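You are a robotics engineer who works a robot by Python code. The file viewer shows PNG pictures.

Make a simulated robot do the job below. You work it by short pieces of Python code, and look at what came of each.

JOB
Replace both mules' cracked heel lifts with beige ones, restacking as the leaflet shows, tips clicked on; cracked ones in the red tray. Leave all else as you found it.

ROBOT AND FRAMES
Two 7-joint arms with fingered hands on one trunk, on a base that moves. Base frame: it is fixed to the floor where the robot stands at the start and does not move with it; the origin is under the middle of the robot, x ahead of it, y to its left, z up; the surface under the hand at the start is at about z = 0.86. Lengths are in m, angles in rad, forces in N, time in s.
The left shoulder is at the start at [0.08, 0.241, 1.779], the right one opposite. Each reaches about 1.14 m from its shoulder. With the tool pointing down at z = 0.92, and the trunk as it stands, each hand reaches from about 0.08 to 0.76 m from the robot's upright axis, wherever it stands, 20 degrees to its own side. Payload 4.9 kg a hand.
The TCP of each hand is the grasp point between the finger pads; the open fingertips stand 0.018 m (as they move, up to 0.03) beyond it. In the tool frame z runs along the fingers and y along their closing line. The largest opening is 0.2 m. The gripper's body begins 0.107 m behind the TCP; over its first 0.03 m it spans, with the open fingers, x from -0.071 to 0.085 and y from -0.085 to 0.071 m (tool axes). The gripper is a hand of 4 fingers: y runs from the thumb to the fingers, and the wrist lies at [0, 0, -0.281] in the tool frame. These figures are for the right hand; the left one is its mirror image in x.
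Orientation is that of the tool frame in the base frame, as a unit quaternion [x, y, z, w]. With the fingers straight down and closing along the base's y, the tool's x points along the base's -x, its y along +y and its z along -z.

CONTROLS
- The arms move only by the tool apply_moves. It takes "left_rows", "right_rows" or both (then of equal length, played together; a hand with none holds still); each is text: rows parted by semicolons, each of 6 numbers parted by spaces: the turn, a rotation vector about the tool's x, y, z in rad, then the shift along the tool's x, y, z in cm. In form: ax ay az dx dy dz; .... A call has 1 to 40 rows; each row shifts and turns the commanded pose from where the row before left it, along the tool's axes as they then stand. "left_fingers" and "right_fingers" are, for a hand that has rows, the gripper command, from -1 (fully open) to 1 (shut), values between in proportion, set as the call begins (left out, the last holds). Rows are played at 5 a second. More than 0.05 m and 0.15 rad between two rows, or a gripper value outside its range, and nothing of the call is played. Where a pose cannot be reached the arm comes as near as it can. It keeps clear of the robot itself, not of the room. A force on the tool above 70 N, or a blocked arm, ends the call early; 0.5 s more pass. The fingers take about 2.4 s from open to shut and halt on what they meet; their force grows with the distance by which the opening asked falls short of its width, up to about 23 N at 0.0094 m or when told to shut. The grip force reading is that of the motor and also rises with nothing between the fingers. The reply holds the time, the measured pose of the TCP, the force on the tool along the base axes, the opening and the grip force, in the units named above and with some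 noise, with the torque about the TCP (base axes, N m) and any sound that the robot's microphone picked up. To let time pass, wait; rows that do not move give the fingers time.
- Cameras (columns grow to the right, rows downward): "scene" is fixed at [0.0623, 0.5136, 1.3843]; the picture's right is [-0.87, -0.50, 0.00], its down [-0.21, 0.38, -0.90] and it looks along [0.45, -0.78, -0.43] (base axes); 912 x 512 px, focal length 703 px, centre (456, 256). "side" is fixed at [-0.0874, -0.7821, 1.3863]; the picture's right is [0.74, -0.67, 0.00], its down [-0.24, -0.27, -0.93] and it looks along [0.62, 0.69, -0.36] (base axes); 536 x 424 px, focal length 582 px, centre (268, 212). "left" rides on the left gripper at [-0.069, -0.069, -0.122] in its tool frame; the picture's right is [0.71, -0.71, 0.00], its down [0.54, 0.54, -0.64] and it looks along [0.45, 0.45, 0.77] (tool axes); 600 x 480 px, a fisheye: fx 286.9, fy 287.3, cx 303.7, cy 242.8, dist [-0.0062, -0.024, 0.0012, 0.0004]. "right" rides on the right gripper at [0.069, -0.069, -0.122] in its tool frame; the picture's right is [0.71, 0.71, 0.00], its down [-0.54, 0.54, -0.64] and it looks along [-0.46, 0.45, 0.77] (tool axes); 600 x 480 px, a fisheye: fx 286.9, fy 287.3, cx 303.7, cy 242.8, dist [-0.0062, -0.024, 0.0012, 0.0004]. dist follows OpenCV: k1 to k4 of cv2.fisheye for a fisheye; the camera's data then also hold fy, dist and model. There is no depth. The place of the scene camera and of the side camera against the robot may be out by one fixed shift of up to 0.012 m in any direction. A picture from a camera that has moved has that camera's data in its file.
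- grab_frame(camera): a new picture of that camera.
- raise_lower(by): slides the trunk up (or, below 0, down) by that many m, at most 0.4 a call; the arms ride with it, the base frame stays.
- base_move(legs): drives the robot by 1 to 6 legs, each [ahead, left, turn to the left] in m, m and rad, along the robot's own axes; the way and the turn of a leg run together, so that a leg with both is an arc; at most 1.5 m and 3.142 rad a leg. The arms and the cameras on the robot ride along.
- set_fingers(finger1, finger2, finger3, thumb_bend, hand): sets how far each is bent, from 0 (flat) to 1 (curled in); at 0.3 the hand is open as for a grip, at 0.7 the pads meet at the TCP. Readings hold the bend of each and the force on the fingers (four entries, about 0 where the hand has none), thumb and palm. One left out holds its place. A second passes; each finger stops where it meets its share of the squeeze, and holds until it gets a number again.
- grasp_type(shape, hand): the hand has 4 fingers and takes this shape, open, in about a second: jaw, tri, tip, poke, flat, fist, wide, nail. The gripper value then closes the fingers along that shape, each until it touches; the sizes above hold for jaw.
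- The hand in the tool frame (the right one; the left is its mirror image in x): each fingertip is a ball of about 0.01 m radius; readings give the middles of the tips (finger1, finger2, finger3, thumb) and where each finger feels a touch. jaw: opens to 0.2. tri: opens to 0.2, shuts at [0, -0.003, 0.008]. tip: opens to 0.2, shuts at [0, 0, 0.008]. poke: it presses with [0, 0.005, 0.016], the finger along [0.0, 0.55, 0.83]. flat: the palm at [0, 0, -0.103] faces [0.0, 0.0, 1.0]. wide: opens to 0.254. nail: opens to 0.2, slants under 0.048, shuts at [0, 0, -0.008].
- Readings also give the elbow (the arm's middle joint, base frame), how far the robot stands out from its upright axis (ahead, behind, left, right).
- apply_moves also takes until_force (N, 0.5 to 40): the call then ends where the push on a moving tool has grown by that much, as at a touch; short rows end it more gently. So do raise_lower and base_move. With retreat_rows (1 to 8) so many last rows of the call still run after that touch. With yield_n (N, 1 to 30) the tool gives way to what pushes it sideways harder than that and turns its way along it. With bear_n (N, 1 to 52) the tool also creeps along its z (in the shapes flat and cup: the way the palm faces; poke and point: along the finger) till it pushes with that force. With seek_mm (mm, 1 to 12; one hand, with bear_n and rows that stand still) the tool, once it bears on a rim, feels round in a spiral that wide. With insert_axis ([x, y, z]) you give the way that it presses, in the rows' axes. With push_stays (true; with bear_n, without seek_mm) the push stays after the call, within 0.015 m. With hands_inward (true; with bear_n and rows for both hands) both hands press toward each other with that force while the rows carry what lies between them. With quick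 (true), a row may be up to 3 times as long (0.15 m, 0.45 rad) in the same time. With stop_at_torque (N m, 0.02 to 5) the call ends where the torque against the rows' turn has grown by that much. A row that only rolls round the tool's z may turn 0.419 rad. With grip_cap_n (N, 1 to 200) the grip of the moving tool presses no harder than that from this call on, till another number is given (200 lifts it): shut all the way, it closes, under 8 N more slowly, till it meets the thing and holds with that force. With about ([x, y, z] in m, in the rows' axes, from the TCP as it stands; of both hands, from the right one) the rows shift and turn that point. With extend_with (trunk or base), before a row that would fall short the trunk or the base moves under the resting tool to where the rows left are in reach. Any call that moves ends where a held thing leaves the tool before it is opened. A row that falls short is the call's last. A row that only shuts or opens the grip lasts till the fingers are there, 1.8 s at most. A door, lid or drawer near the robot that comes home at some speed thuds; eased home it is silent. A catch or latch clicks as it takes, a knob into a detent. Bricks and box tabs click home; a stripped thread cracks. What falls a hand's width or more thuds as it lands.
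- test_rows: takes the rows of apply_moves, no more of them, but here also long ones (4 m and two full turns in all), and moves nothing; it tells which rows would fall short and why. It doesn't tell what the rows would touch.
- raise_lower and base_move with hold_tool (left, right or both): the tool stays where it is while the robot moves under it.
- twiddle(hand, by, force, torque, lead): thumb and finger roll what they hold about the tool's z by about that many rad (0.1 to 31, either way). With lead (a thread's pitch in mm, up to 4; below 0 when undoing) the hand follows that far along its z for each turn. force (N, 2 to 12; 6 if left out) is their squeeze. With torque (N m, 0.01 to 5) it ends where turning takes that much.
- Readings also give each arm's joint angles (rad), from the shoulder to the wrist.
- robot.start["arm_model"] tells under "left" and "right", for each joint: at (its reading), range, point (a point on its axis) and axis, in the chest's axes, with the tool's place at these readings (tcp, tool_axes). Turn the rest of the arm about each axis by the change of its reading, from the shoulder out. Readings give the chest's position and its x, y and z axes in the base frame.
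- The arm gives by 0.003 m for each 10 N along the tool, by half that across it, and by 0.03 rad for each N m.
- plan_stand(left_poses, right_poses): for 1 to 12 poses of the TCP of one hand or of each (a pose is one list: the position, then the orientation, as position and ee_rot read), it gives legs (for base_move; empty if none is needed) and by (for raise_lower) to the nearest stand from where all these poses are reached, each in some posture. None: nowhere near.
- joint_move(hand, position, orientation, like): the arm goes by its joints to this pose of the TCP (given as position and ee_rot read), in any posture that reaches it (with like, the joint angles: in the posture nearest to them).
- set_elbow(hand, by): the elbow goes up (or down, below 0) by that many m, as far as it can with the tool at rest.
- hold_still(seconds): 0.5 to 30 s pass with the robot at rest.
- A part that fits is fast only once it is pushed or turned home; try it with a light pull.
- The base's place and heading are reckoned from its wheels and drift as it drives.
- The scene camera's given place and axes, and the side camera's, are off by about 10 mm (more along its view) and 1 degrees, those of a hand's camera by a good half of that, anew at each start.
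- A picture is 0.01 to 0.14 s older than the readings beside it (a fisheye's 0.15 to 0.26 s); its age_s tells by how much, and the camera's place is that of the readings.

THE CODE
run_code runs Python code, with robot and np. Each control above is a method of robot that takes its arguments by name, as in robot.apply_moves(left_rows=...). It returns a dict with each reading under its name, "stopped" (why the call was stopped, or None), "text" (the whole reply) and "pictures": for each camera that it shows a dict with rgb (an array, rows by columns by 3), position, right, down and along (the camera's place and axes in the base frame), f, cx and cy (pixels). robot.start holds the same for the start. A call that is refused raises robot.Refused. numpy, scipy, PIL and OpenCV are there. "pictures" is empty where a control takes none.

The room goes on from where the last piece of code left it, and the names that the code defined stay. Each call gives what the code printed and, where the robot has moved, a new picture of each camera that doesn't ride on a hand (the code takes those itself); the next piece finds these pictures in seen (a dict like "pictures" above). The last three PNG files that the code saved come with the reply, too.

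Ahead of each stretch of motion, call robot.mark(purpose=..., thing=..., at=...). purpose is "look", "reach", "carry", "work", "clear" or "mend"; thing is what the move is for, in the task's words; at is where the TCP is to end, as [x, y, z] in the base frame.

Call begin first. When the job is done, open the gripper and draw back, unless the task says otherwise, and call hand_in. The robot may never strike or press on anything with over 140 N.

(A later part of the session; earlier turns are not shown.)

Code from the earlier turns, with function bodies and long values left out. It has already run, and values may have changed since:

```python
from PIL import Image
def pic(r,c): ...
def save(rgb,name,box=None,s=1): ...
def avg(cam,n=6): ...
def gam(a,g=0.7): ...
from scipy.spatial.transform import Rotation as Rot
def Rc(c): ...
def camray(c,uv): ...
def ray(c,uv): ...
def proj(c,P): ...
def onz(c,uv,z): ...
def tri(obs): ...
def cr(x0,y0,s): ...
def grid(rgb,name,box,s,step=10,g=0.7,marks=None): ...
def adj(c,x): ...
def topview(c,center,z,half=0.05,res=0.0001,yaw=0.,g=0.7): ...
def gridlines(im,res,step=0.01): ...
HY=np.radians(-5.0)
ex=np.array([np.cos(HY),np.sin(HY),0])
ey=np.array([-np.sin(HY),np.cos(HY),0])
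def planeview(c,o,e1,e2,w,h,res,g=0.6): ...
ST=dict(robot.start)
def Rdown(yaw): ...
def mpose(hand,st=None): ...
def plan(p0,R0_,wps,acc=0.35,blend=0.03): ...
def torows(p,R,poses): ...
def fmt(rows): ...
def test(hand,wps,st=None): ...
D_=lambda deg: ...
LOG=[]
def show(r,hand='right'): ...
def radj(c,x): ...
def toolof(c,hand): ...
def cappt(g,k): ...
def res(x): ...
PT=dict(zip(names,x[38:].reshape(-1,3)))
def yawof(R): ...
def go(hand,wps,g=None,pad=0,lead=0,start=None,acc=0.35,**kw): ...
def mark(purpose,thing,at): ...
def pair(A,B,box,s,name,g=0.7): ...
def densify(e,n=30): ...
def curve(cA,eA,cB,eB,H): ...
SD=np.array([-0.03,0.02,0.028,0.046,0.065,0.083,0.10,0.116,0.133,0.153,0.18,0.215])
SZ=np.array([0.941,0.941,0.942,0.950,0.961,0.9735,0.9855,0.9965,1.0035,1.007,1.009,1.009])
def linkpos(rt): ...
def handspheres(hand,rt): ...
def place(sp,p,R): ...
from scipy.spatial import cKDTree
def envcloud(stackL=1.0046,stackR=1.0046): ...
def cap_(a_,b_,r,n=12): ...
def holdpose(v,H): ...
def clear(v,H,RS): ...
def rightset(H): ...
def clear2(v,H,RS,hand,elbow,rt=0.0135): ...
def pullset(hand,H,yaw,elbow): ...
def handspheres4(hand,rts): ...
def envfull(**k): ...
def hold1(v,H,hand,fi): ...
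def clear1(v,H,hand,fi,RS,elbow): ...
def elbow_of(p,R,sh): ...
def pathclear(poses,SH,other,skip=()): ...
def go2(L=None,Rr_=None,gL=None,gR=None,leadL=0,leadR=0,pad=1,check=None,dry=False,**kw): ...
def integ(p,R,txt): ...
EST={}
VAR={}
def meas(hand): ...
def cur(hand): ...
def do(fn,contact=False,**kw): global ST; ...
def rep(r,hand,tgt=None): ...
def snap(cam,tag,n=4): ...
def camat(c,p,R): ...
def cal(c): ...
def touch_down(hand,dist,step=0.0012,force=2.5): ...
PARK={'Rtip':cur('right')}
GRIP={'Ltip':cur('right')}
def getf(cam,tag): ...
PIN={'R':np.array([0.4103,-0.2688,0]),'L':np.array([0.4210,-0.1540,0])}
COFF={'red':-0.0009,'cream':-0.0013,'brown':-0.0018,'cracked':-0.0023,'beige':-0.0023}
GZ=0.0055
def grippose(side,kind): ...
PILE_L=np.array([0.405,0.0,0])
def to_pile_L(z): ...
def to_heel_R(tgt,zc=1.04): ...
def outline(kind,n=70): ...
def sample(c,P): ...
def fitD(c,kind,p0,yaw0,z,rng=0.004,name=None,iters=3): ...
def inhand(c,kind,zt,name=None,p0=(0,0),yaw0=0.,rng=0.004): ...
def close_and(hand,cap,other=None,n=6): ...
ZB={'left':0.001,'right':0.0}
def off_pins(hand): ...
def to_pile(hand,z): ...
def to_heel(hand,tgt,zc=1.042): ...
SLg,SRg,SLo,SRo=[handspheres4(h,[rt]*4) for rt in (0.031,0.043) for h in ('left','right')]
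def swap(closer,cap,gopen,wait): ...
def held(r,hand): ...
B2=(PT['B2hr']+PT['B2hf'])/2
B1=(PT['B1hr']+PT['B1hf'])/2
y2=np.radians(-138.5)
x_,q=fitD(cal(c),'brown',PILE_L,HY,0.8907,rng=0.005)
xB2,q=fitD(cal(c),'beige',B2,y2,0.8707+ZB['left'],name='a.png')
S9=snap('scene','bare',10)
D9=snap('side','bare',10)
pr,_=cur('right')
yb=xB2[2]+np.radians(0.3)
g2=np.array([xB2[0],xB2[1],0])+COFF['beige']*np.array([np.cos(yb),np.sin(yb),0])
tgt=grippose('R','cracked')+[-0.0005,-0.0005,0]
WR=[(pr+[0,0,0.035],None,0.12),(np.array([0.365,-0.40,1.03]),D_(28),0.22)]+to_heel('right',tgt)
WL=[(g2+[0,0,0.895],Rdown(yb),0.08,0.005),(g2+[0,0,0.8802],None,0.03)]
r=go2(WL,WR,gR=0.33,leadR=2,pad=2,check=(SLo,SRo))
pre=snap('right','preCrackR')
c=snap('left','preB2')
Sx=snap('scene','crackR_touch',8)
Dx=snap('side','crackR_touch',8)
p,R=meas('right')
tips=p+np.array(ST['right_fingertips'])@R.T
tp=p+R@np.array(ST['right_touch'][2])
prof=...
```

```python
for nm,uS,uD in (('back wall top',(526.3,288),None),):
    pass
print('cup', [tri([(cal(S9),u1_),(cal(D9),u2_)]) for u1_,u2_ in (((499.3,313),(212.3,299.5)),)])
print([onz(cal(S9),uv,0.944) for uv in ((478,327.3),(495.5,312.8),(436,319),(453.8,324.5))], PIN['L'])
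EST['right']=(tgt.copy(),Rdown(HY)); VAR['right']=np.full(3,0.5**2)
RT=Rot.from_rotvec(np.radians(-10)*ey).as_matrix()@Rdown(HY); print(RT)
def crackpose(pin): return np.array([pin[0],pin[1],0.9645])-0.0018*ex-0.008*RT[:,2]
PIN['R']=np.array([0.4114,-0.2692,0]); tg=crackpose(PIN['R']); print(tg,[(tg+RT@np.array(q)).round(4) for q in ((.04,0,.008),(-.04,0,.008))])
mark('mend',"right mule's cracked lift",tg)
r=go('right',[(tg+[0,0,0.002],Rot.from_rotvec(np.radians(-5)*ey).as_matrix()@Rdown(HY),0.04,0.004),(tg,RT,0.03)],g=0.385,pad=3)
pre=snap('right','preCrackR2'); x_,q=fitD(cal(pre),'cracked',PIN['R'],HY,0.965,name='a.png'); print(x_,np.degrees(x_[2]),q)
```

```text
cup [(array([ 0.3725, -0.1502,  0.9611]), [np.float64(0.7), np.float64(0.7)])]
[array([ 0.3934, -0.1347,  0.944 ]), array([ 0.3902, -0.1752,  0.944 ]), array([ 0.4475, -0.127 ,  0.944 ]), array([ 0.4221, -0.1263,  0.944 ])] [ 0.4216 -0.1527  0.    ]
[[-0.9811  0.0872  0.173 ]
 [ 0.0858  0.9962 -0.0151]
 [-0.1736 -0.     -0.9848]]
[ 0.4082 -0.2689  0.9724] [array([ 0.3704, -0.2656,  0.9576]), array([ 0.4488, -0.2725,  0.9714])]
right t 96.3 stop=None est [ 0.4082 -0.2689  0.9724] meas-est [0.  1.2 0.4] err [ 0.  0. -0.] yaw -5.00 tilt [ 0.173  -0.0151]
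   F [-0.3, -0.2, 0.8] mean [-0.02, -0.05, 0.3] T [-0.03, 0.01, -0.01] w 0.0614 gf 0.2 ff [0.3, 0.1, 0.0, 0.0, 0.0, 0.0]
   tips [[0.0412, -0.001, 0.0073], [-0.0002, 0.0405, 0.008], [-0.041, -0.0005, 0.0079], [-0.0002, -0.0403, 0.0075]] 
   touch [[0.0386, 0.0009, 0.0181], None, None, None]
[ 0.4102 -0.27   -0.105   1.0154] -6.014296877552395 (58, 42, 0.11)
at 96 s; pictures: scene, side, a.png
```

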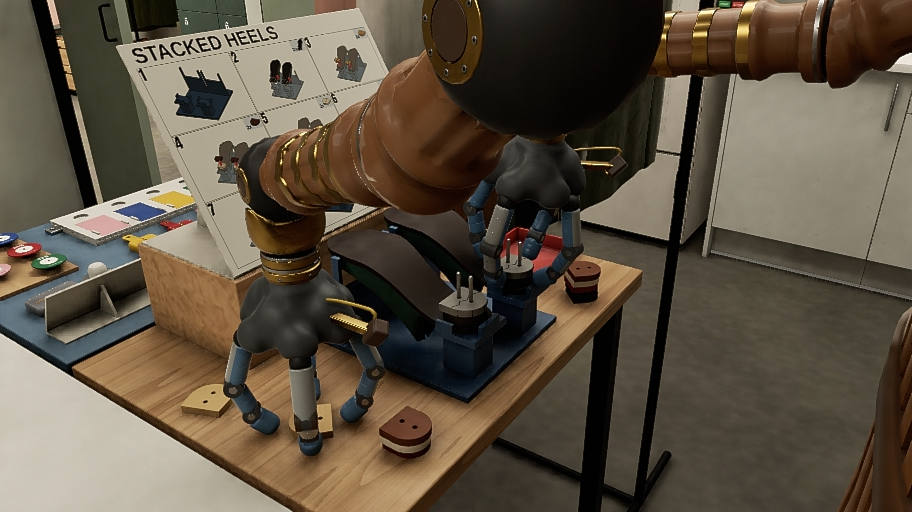

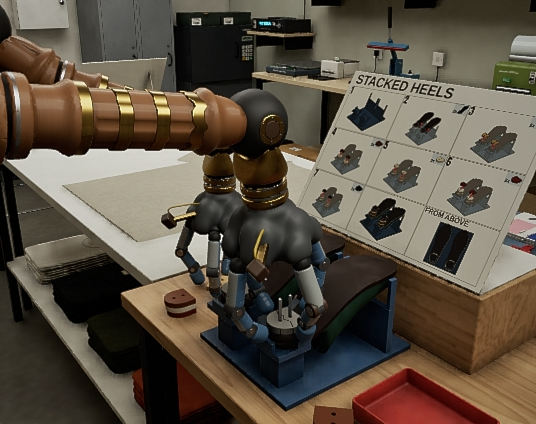

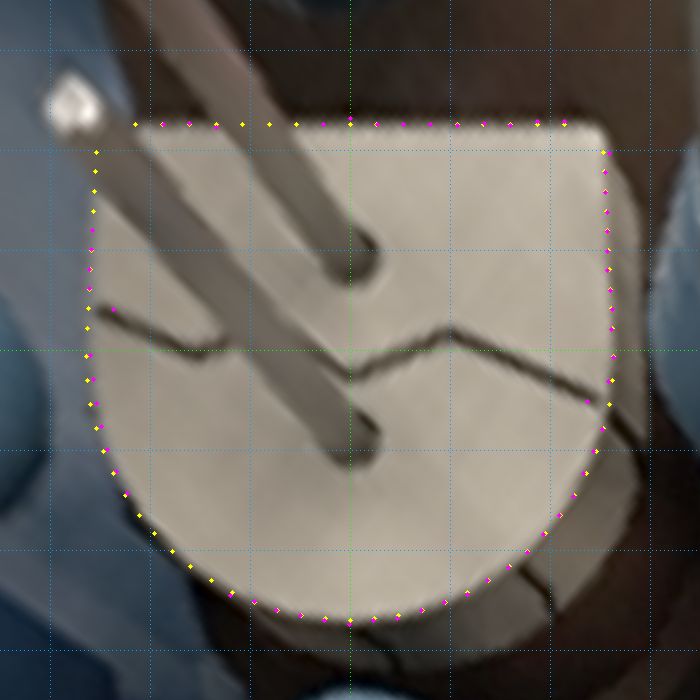

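```python
mark('reach',"right mule's cracked lift and near beige lift",cur('right')[0])
r=do(robot.apply_moves,left_rows=fmt([[0,0,0,0,0,0.08]]+[np.zeros(6)]*9),right_rows=fmt([[0,0,0,0,0,-0.04]]+[np.zeros(6)]*9),left_fingers=1.0,right_fingers=1.0,grip_cap_n=9); rep(r,'right'); rep(r,'left')
c=snap('right','gripCrackR'); x_,q=fitD(cal(c),'cracked',PIN['R'],HY,0.965); print(x_,np.degrees(x_[2]),q); grid(c['rgb'],'r0.png',(220,130,390,300),6,10)
c=snap('left','gripB2'); inhand(c,'beige',0.008); grid(c['rgb'],'l0.png',(220,130,400,300),6,10)
```

```text
right t 99.9 stop=None est [ 0.4082 -0.2689  0.9728] meas-est [-0.3  0.2  1.6] err None yaw -5.00 tilt [ 0.173  -0.0151]
   F [-2.1, -0.2, 6.0] mean [-1.96, -0.52, 4.38] T [0.01, 0.02, 0.0] w 0.0458 gf 8.7 ff [7.3, 9.1, 8.0, 0.0, 9.3, 0.0]
   tips [[0.0333, -0.0004, 0.0078], [-0.0004, 0.0336, 0.0074], [-0.0252, -0.0003, 0.0065], [-0.0001, -0.0327, 0.0081]] 
   touch [[0.0309, 0.0002, 0.0159], [-0.0001, 0.0263, 0.0087], [-0.0224, 0.0001, 0.0154], [-0.0013, -0.0264, 0.0091]]
left t 99.9 stop=None est [0.5239 0.0277 0.8795] meas-est [0.3 0.2 0.7] err None yaw -139.08 tilt [0.0002 0.0016]
   F [-0.3, 1.0, 0.8] mean [-0.05, 0.23, 0.72] T [0.01, -0.01, -0.01] w 0.0466 gf 9.1 ff [7.6, 7.2, 8.3, 0.0, 7.0, 0.0]
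   tips [[-0.0315, -0.0004, 0.0069], [-0.0004, 0.0329, 0.0081], [0.0309, 0.0009, 0.0078], [0.0007, -0.0325, 0.008]] 
   touch [[-0.025, 0.0, 0.0098], [-0.0007, 0.026, 0.0094], [0.0241, 0.0009, 0.0102], [-0.0012, -0.0244, 0.0097]]
[ 0.4108 -0.2688 -0.1975  1.0034] -11.317190119120289 (33, 22, 0.19)
  gripB2 beige: x 2.60 y 0.66 yaw 0.02 scale 1.009 (58, 39, 0.2)
at 100 s; pictures: scene, side, r0.png, l0.png
```

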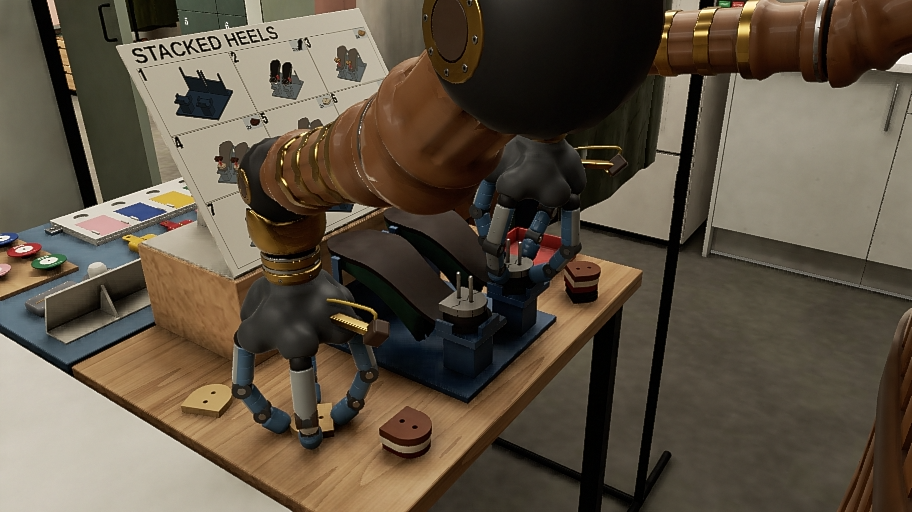

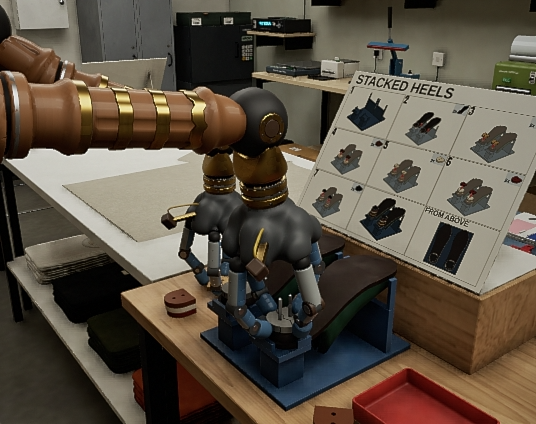

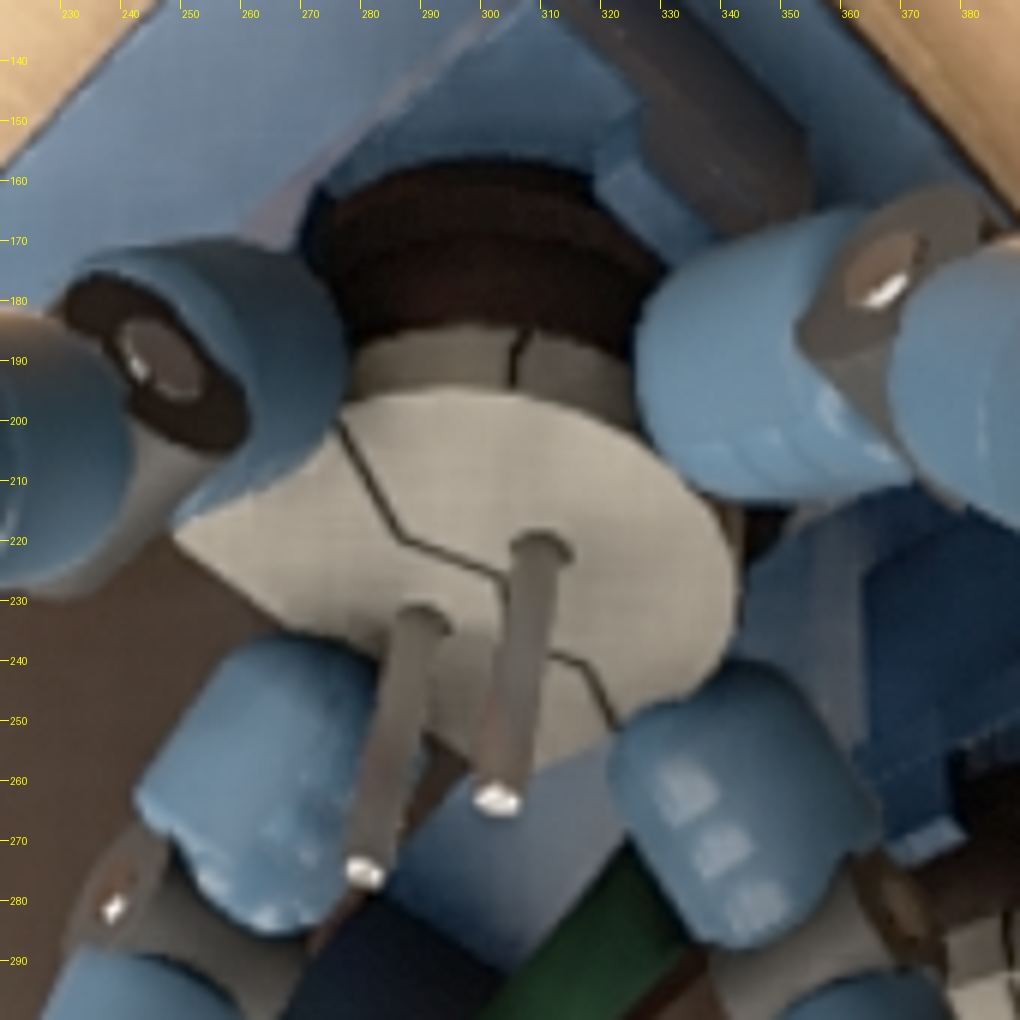

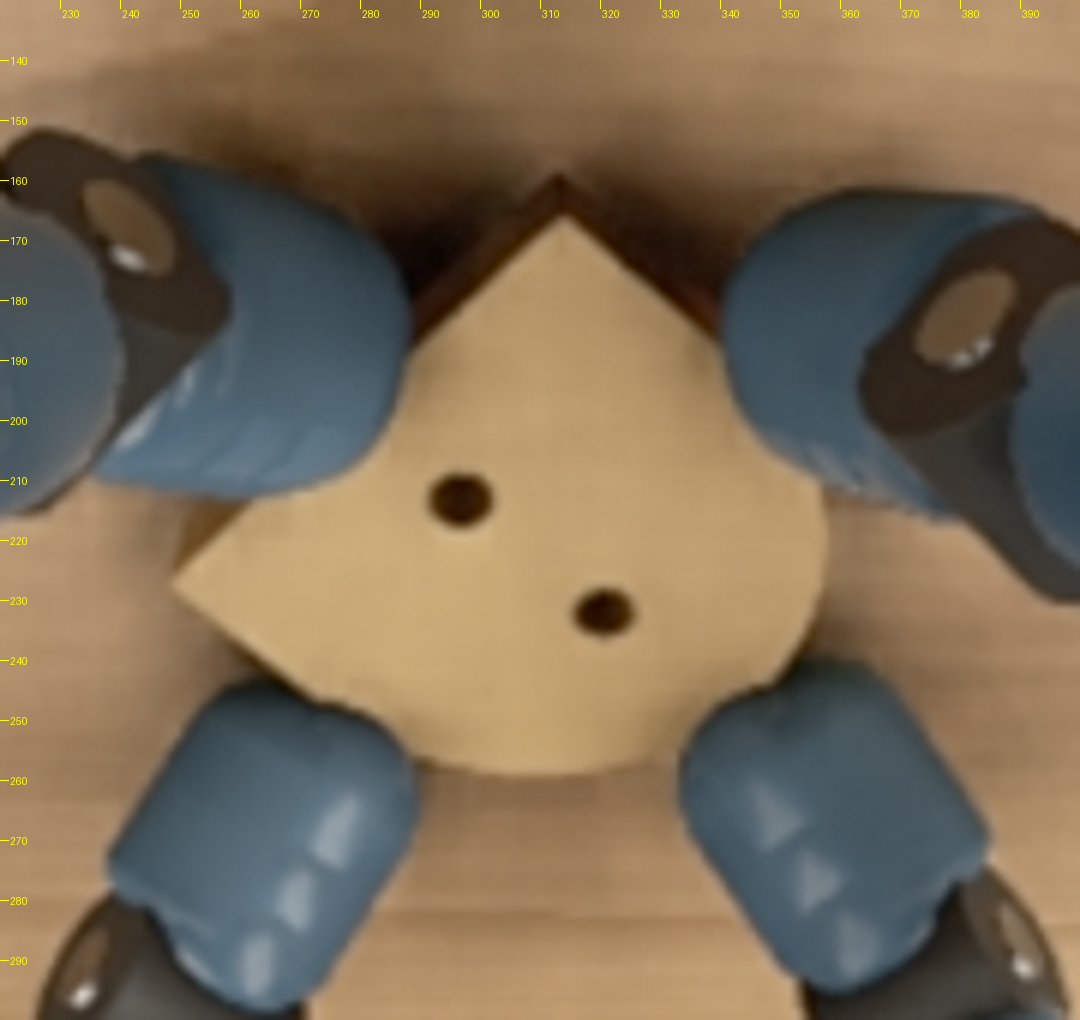

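```python
Sy=snap('scene','crackR_grip',8); Dy=snap('side','crackR_grip',8)
pair(Sx,Sy,(475,225,560,305),8.5,'s0.png',0.5); pair(Dx,Dy,(250,280,325,360),9.5,'d0.png',0.5); print(ST['right_bend'])
```

```text
[0.61, 0.61, 0.65, 0.61]
at 100 s; pictures: s0.png, d0.png
```

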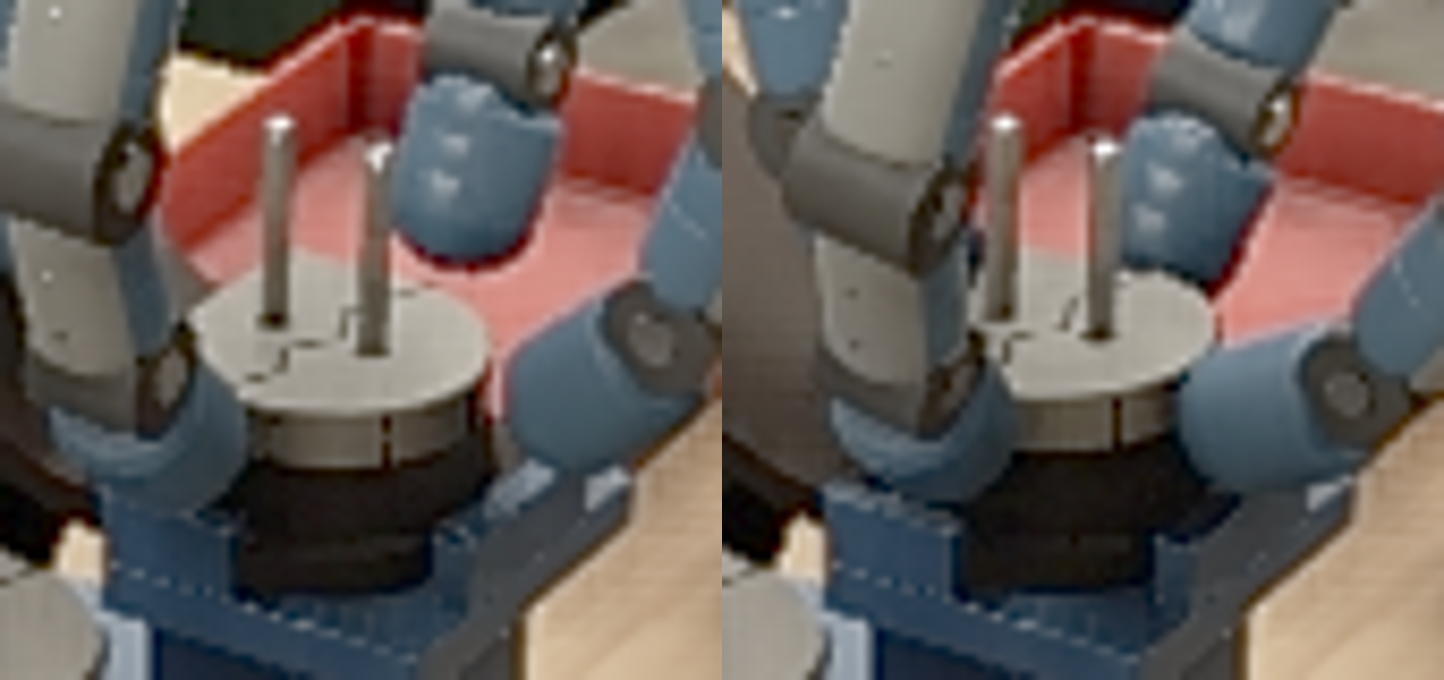

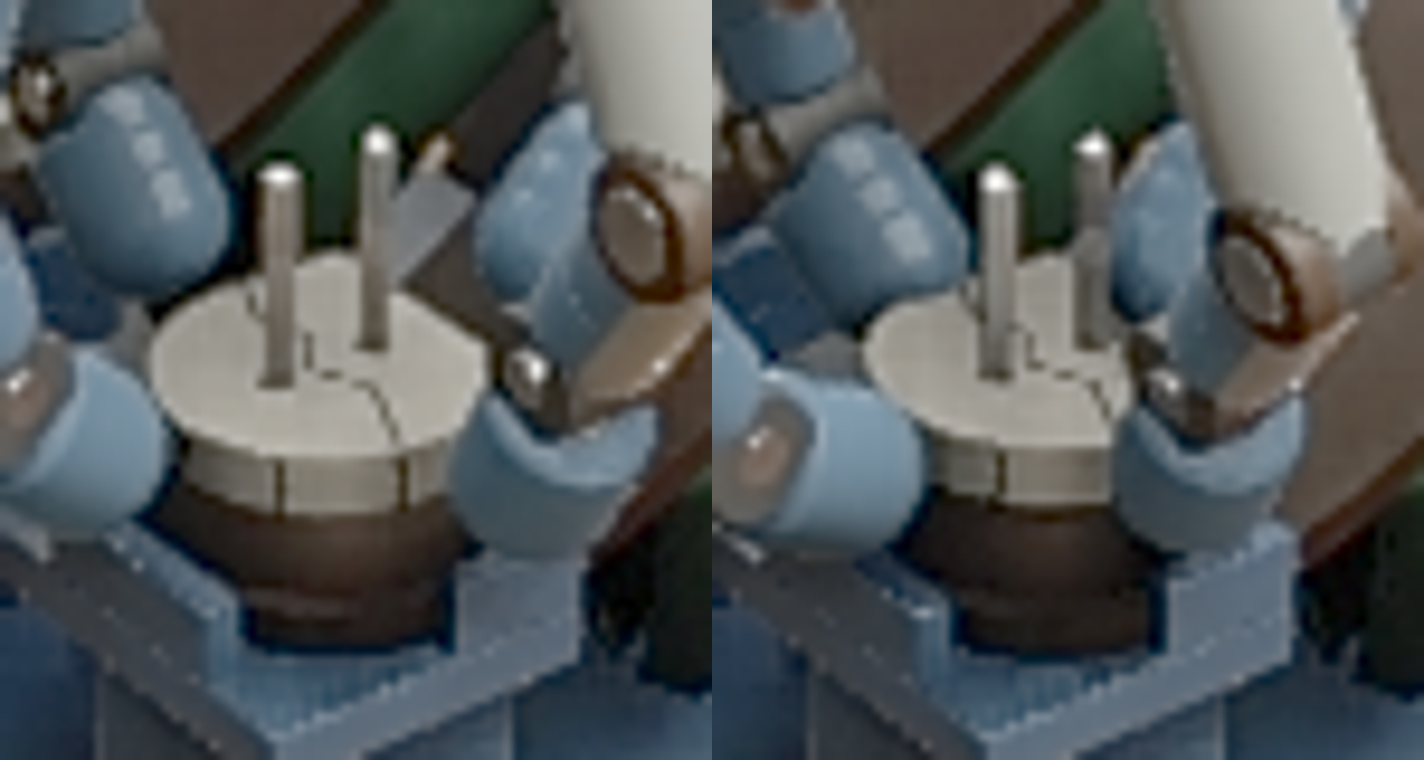

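```python
mark('mend',"right mule's cracked lift",cur('right')[0])
r=do(robot.set_fingers,hand='right',finger1=0.585,finger3=0.585); rep(r,'right')
pr,_=cur('right')
mark('carry',"right mule's cracked lift",[0.476,-0.43,0.89])
ff=r['right_finger forces']
if ff[1]>4 and ff[4]>4:
    r=go('right',[(pr+[0,0,0.014],None,0.02)],pad=3)
c=snap('right','upCrackR'); grid(c['rgb'],'r0.png',(220,130,390,300),6,10)
Sz=snap('scene','crackR_up',8); Dz=snap('side','crackR_up',8)
pair(Sy,Sz,(475,225,560,305),8.5,'s0.png',0.5); pair(Dy,Dz,(250,280,325,360),9.5,'d0.png',0.5)
```

```text
right t 101.2 stop=None est [ 0.4082 -0.2689  0.9728] meas-est [-0.5  0.6  0.1] err None yaw -5.00 tilt [ 0.173  -0.0151]
   F [-0.4, -1.9, 1.0] mean [-1.1, -1.08, 3.08] T [-0.04, -0.02, -0.02] w 0.0351 gf 7.0 ff [0.0, 6.3, 0.1, 0.0, 8.5, 0.0]
   tips [[0.039, -0.0006, 0.0063], [0.0015, 0.0346, 0.0086], [-0.0312, 0.0004, 0.0047], [0.0005, -0.0312, 0.0089]] 
   touch [None, [0.0006, 0.0281, 0.0096], None, [-0.0012, -0.0239, 0.0083]]
right t 102.8 stop=None est [ 0.4082 -0.2689  0.9866] meas-est [ 0.   0.  -0.2] err [ 0.   0.  -0.1] yaw -4.96 tilt [ 0.1737 -0.0159]
   F [-1.2, -0.6, -0.8] mean [-0.41, -1.59, -0.58] T [-0.02, 0.05, -0.04] w 0.035 gf 7.4 ff [0.0, 6.4, 0.1, 0.1, 8.0, 0.0]
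   tips [[0.039, -0.0006, 0.0063], [0.0015, 0.0346, 0.0086], [-0.0334, 0.0007, 0.0035], [0.0005, -0.0312, 0.0089]] 
   touch [None, [0.0001, 0.0283, 0.0085], None, [-0.0015, -0.0243, 0.008]]
at 103 s; pictures: scene, side, r0.png, s0.png, d0.png
```

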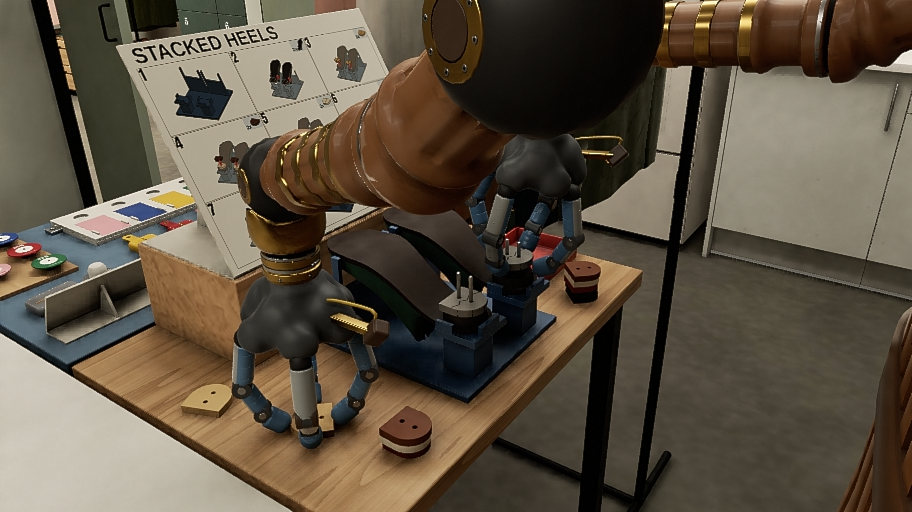

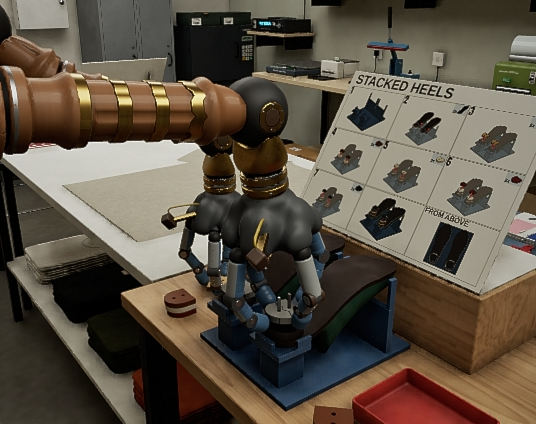

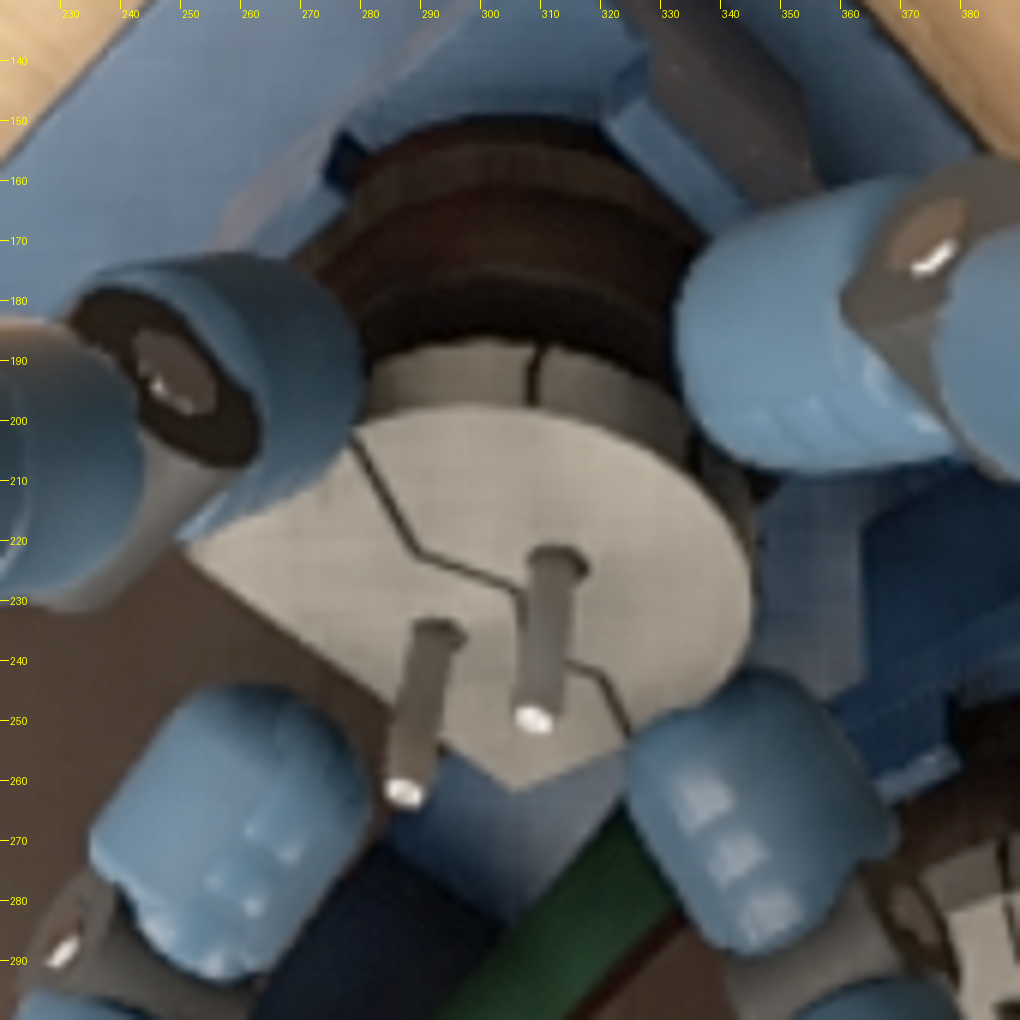

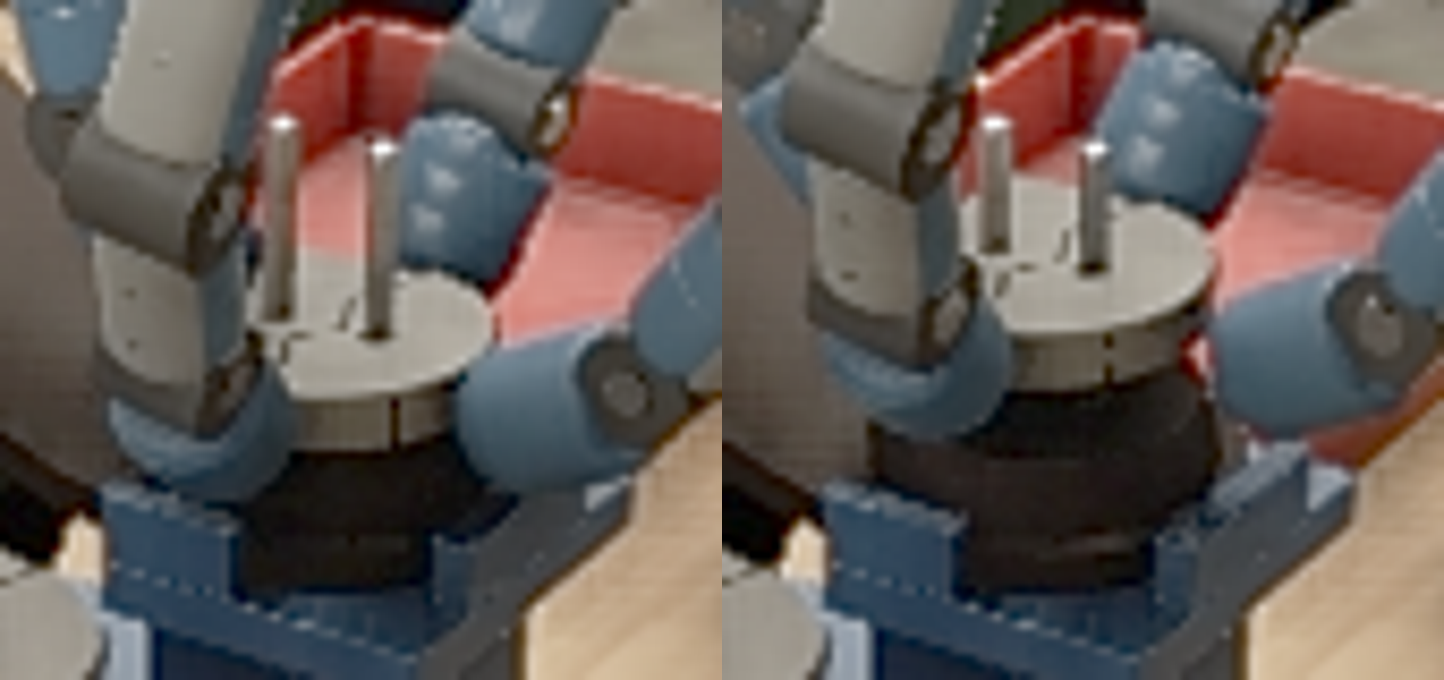

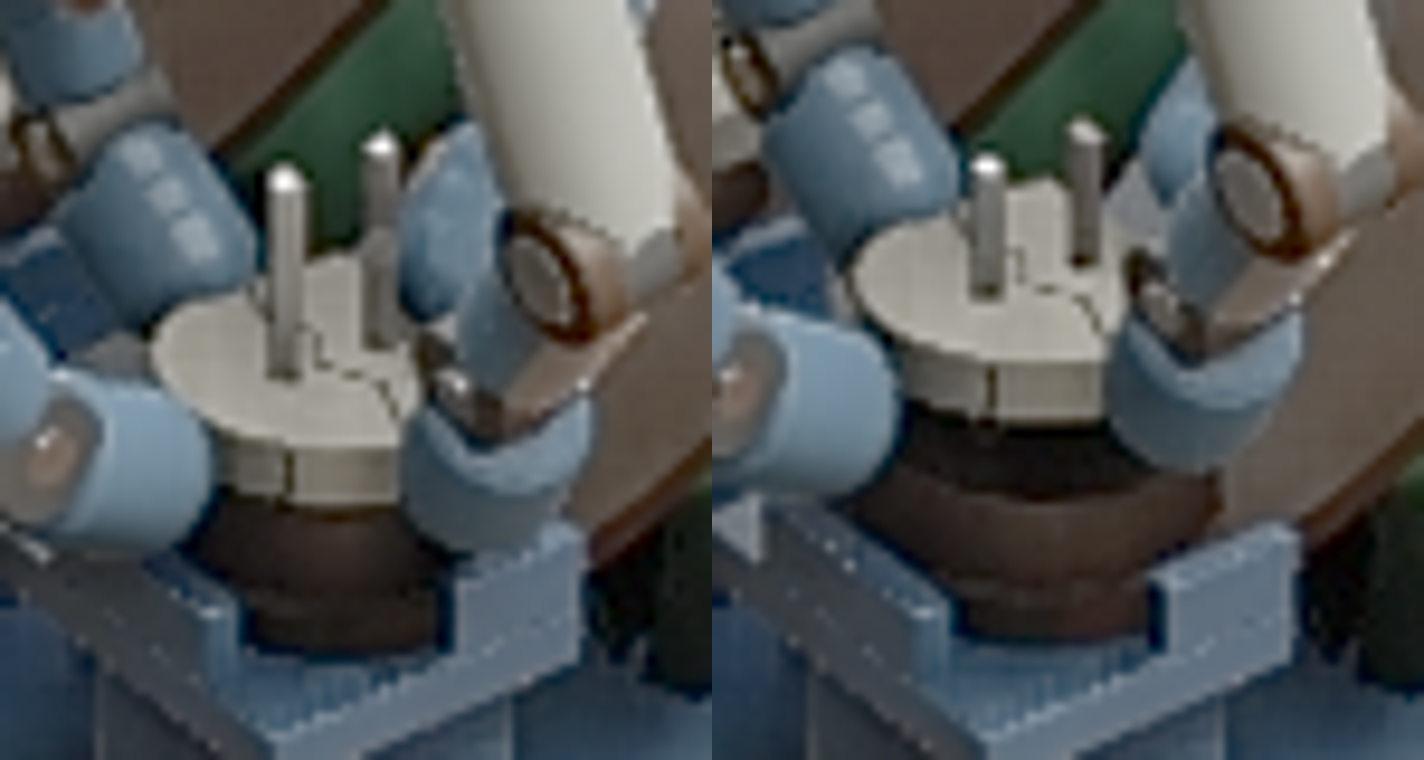

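```python
T=[PT['tr%d'%i] for i in (1,2,3,4)]; TC=np.mean(T,0); tl=(T[3]-T[0]+T[2]-T[1])/2; tw=(T[1]-T[0]+T[2]-T[3])/2; print(TC,np.linalg.norm(tl),np.linalg.norm(tw),np.degrees(np.arctan2(tw[1],tw[0])))
c=getf('right','parkTipR'); Image.fromarray(gridlines(topview(cal(getf('right','overRedR')),TC,0.8887,0.09,0.0002,np.arctan2(tw[1],tw[0])),0.0002)).save('a.png')
tl/=np.linalg.norm(tl); tw/=np.linalg.norm(tw)
pts=[]
for z in np.arange(0.862,0.8891,0.002):
    for sg in (-1,1):
        for t in np.arange(-0.072,0.0721,0.002):
            for w in (0.0545,0.058): pts.append([*(TC+t*tl+sg*w*tw)[:2],z])
        for t in np.arange(-0.057,0.0571,0.002):
            for w in (0.0695,0.073): pts.append([*(TC+t*tw+sg*w*tl)[:2],z])
TRAY=cKDTree(np.array(pts)); SRt=handspheres4('right',[0.039]*4)
pileR=np.array([[0.359,-0.413,z,0.036,1] for z in (0.87,0.885,0.895)])
def trayfit(off,yaw,lean):
    R=Rot.from_rotvec([0,0,np.radians(yaw)-HY]).as_matrix()@Rot.from_rotvec(np.radians(lean)*ey).as_matrix()@Rdown(HY)
    best_=None
    for ox in np.arange(-0.012,0.0121,0.004):
      for z in np.arange(0.875,0.905,0.001):
        c0=TC+off*tl+ox*tw; c0[2]=z; p=c0-0.008*R[:,2]; s_=place(SRt,p,R)
        if (TRAY.query(s_[:,:3])[0]-s_[:,3]).min()>0.002 and (s_[:,2]-s_[:,3]).min()>0.864:
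            dp=(np.linalg.norm(s_[:,None,:3]-pileR[None,:,:3],axis=2)-s_[:,None,3]-pileR[None,:,3]).min()
            if best_ is None or z<best_[0]: best_=(round(z,3),round(ox,3),round(dp,3),p,R)
            break
    return best_
for off in (-0.028,0.028):
    for lean in (0,-10):
        print(off,lean,[(yaw,trayfit(off,yaw,lean)[:3]) for yaw in (-50,-5,25,40,55,85)])
```

```text
[ 0.4758 -0.4646  0.8889] 0.14488253711226579 0.1145771604383979 -3.415605244611286
-0.028 0 [(-50, (np.float64(0.892), np.float64(-0.012), np.float64(0.026))), (-5, (np.float64(0.901), np.float64(-0.012), np.float64(0.041))), (25, (np.float64(0.899), np.float64(-0.012), np.float64(0.037))), (40, (np.float64(0.892), np.float64(-0.012), np.float64(0.026))), (55, (np.float64(0.899), np.float64(-0.012), np.float64(0.026))), (85, (np.float64(0.901), np.float64(-0.012), np.float64(0.041)))]
Traceback (most recent call last):
  File "code63", line 27, in <module>
    print(off,lean,[(yaw,trayfit(off,yaw,lean)[:3]) for yaw in (-50,-5,25,40,55,85)])
                         ~~~~~~~~~~~~~~~~~~~~~^^^^
TypeError: 'NoneType' object is not subscriptable
at 103 s; pictures: a.png
```

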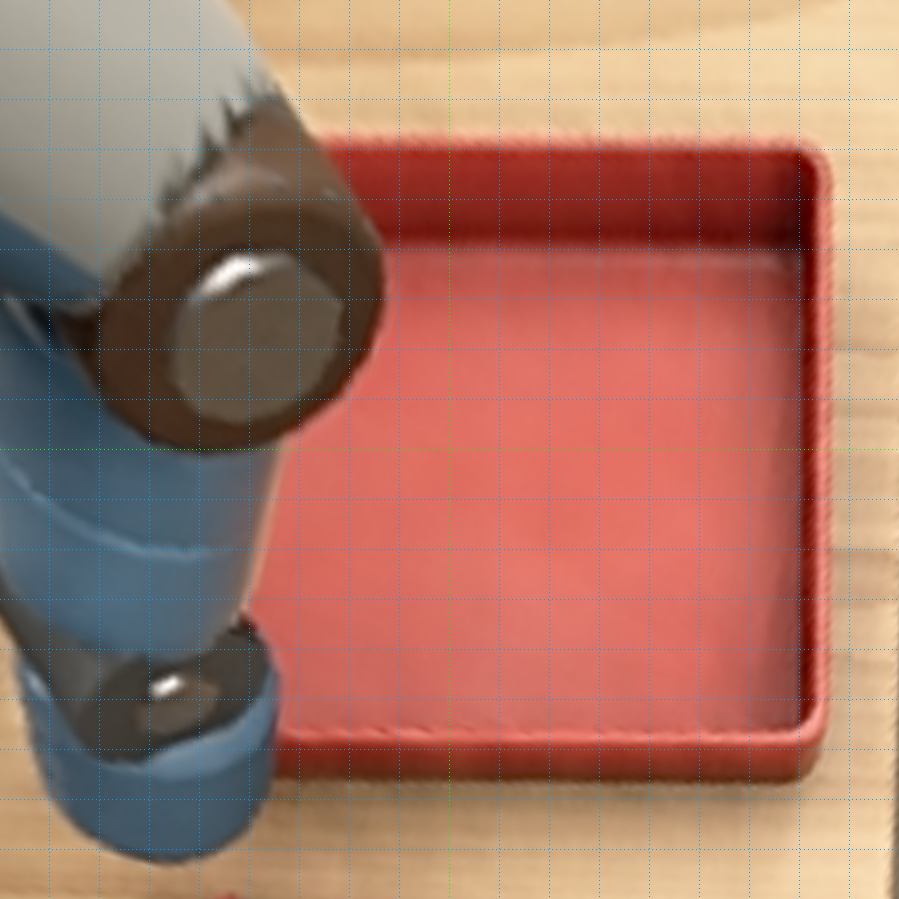

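```python
TC2=TC+0.002*tw; pts=[]
for z in np.arange(0.862,0.8891,0.002):
    for sg in (-1,1):
        for t in np.arange(-0.074,0.0741,0.002):
            for w in (0.0575,0.06): pts.append([*(TC2+t*tl+sg*w*tw)[:2],z])
        for t in np.arange(-0.06,0.0601,0.002):
            for w in (0.0725,0.075): pts.append([*(TC2+t*tw+sg*w*tl)[:2],z])
TRAY=cKDTree(np.array(pts))
def trayfit(off,yaw,lean):
    R=Rot.from_rotvec(np.radians(lean)*np.cross([0,0,1.],-np.sign(off)*tl)).as_matrix()@D_(yaw); out=None
    for ox in (0,-0.003,0.003):
      for z in np.arange(0.875,0.915,0.001):
        c0=TC2+off*tl+ox*tw; c0[2]=z; p=c0-0.008*R[:,2]; s_=place(SRt,p,R)
        if (TRAY.query(s_[:,:3])[0]-s_[:,3]).min()>0.002 and (s_[:,2]-s_[:,3]).min()>0.865:
            dp=(np.linalg.norm(s_[:,None,:3]-pileR[None,:,:3],axis=2)-s_[:,None,3]-pileR[None,:,3]).min()
            if out is None or z<out[0]: out=(round(float(z),3),ox,round(float(dp),3),p,R)
            break
    return out
for off in (-0.03,0.027):
    for lean in (0,8,14,20):
        print(off,lean,[(yaw,trayfit(off,yaw,lean)[:3]) for yaw in (-48,-3,42)])
```

```text
-0.03 0 [(-48, (0.891, 0, 0.037)), (-3, (0.901, 0, 0.053)), (42, (0.891, 0, 0.037))]
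-0.03 8 [(-48, (0.884, 0, 0.029)), (-3, (0.895, 0, 0.047)), (42, (0.884, 0, 0.029))]
-0.03 14 [(-48, (0.883, 0, 0.025)), (-3, (0.891, 0, 0.042)), (42, (0.883, 0, 0.025))]
-0.03 20 [(-48, (0.886, 0, 0.023)), (-3, (0.89, 0, 0.037)), (42, (0.886, 0, 0.023))]
0.027 0 [(-48, (0.888, 0, 0.035)), (-3, (0.9, 0, 0.022)), (42, (0.888, 0, 0.035))]
0.027 8 [(-48, (0.88, 0, 0.033)), (-3, (0.894, 0, 0.02)), (42, (0.88, 0, 0.033))]
0.027 14 [(-48, (0.883, 0, 0.034)), (-3, (0.89, 0, 0.019)), (42, (0.883, 0, 0.034))]
0.027 20 [(-48, (0.886, 0, 0.036)), (-3, (0.89, 0, 0.02)), (42, (0.886, 0, 0.036))]
at 103 s; pictures: none, as the robot has not moved
```

```python
o=trayfit(-0.03,-48,8); pT,RTr=o[3]+[0,0,0.001],o[4]; print(pT)
pr,_=cur('right'); pl,_=cur('left')
WR=[(np.array([pr[0],pr[1],1.042])-0.0012*ey,None,0.035,0.01),(np.array([0.47,-0.47,1.03]),RTr,0.2,0.06),(pT+[0,0,0.04],None,0.18),(pT,None,0.05)]
WL=[(pl+[0,0,0.03],None,0.05,0.012),(np.array([0.465,0.06,1.03]),Rdown(HY),0.15)]
go2(WL,WR,check=(SLg,SRt),dry=True)
mark('carry',"right mule's cracked lift",pT)
r=go2(WL,WR,pad=2)
c=snap('right','trayR'); save(gam(c['rgb'],0.8),'r0.png',None,2)
c=snap('left','waitB2'); inhand(c,'beige',0.008,'a.png')
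```

```text
[ 0.476  -0.4936  0.8929]
rows 24 hand-hand [167, 167, 167, 166, 165, 161, 149, 139, 135, 147, 174, 207, 244, 280, 306, 324, 328, 334, 342, 350, 354, 353, 353, 353]
env [(6, 2), (16, 2), (25, 2), (32, 3), (40, 5), (47, 9), (54, 14), (61, 18), (68, 21), (76, 21), (83, 22), (90, 40), (97, 58), (104, 73), (112, 86), (119, 86), (122, 57), (123, 37), (126, 27), (129, 18), (131, 11), (131, 5), (131, 2), (131, 2)]
every row is in reach
left t 105.8 stop=stopped in row 13 (left hand): the held thing left the tool; the commanded pose is now the measured one est [0.4958 0.0433 0.9655] meas-est [ 0.1 -0.1 -0.3] err [ 30.8 -16.7 -64.5] yaw -76.78 tilt [0.0005 0.0034]
   F [-1.0, -0.6, -0.3] mean None T [-0.01, 0.0, 0.01] w 0.0303 gf 0.1 ff [0.0, 0.0, 0.0, 0.0, 0.0, 0.0]
   tips [[-0.0245, -0.0007, 0.0082], [-0.0004, 0.0246, 0.0074], [0.0215, 0.0004, 0.0082], [-0.0002, -0.0251, 0.0082]] 
   touch None
right t 105.8 stop=stopped in row 13 (left hand): the held thing left the tool; the commanded pose is now the measured one est [ 0.4298 -0.3406  1.037 ] meas-est [0. 0. 0.] err [-46.2 153.  144.1] yaw -20.40 tilt [ 0.1176 -0.0748]
   F [0.6, 0.7, 0.7] mean None T [-0.01, 0.01, 0.02] w 0.035 gf 7.4 ff [0.0, 7.1, 0.1, 0.0, 7.0, 0.0]
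   tips [[0.039, -0.0006, 0.0063], [0.0012, 0.0363, 0.0096], [-0.0339, 0.0004, 0.0046], [0.0005, -0.0312, 0.0089]] 
   touch [None, [-0.0005, 0.0273, 0.0086], None, [-0.001, -0.0231, 0.0081]]
  waitB2 beige: x 3.50 y -2.86 yaw 13.00 scale 0.997 (4, 2, 0.2)
at 107 s; pictures: scene, side, r0.png, a.png
```

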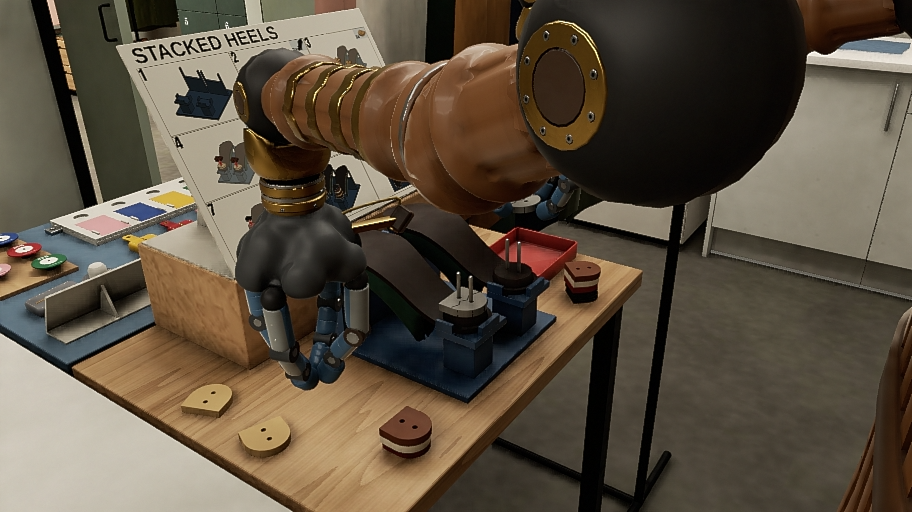

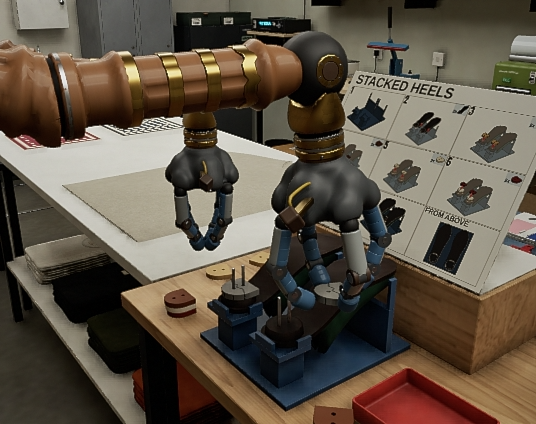

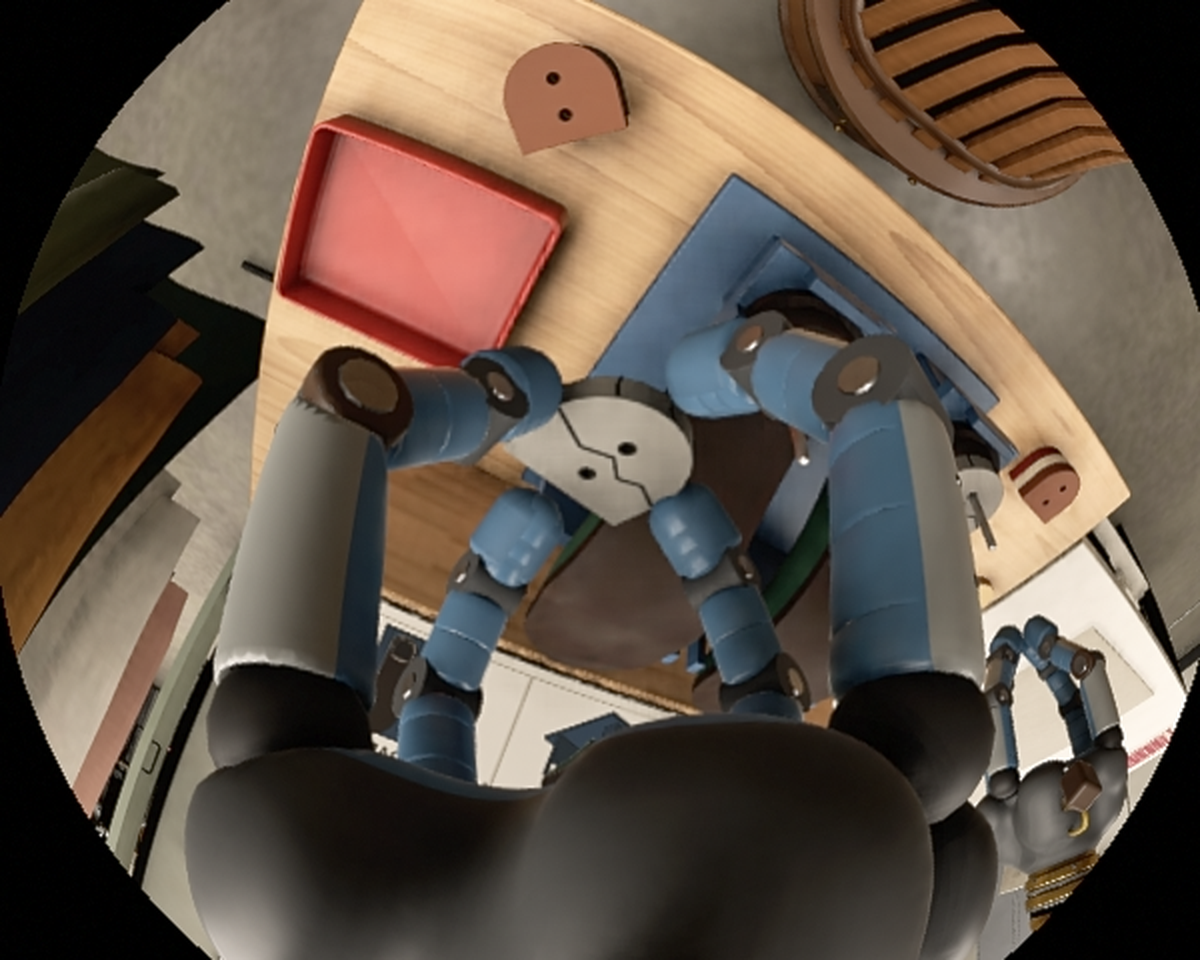

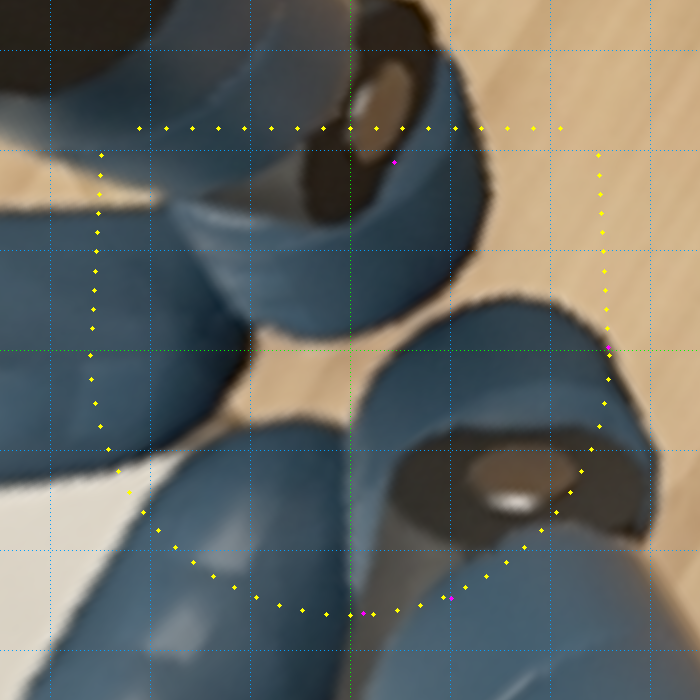

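```python
Sd=snap('scene','dropped',8); cl=snap('left','dropped'); save(gam(cl['rgb'],0.8),'l0.png',None,2)
c0=onz(cal(Sd),(265,434),0.8707); print(c0,LOG[-1][1].get('heard'))
Image.fromarray(gridlines(topview(cal(Sd),c0,0.8707,0.08,0.0002,0),0.0002)).save('a.png')
x_,q=fitD(cal(Sd),'beige',B1,np.radians(106),0.8707); print('B1',x_,np.degrees(x_[2]),q)
```

```text
[0.5519 0.073  0.8707] None
B1 [0.6572 0.0555 1.8659 1.0052] 106.90924627498205 (72, 38, 0.29)
at 107 s; pictures: l0.png, a.png
```

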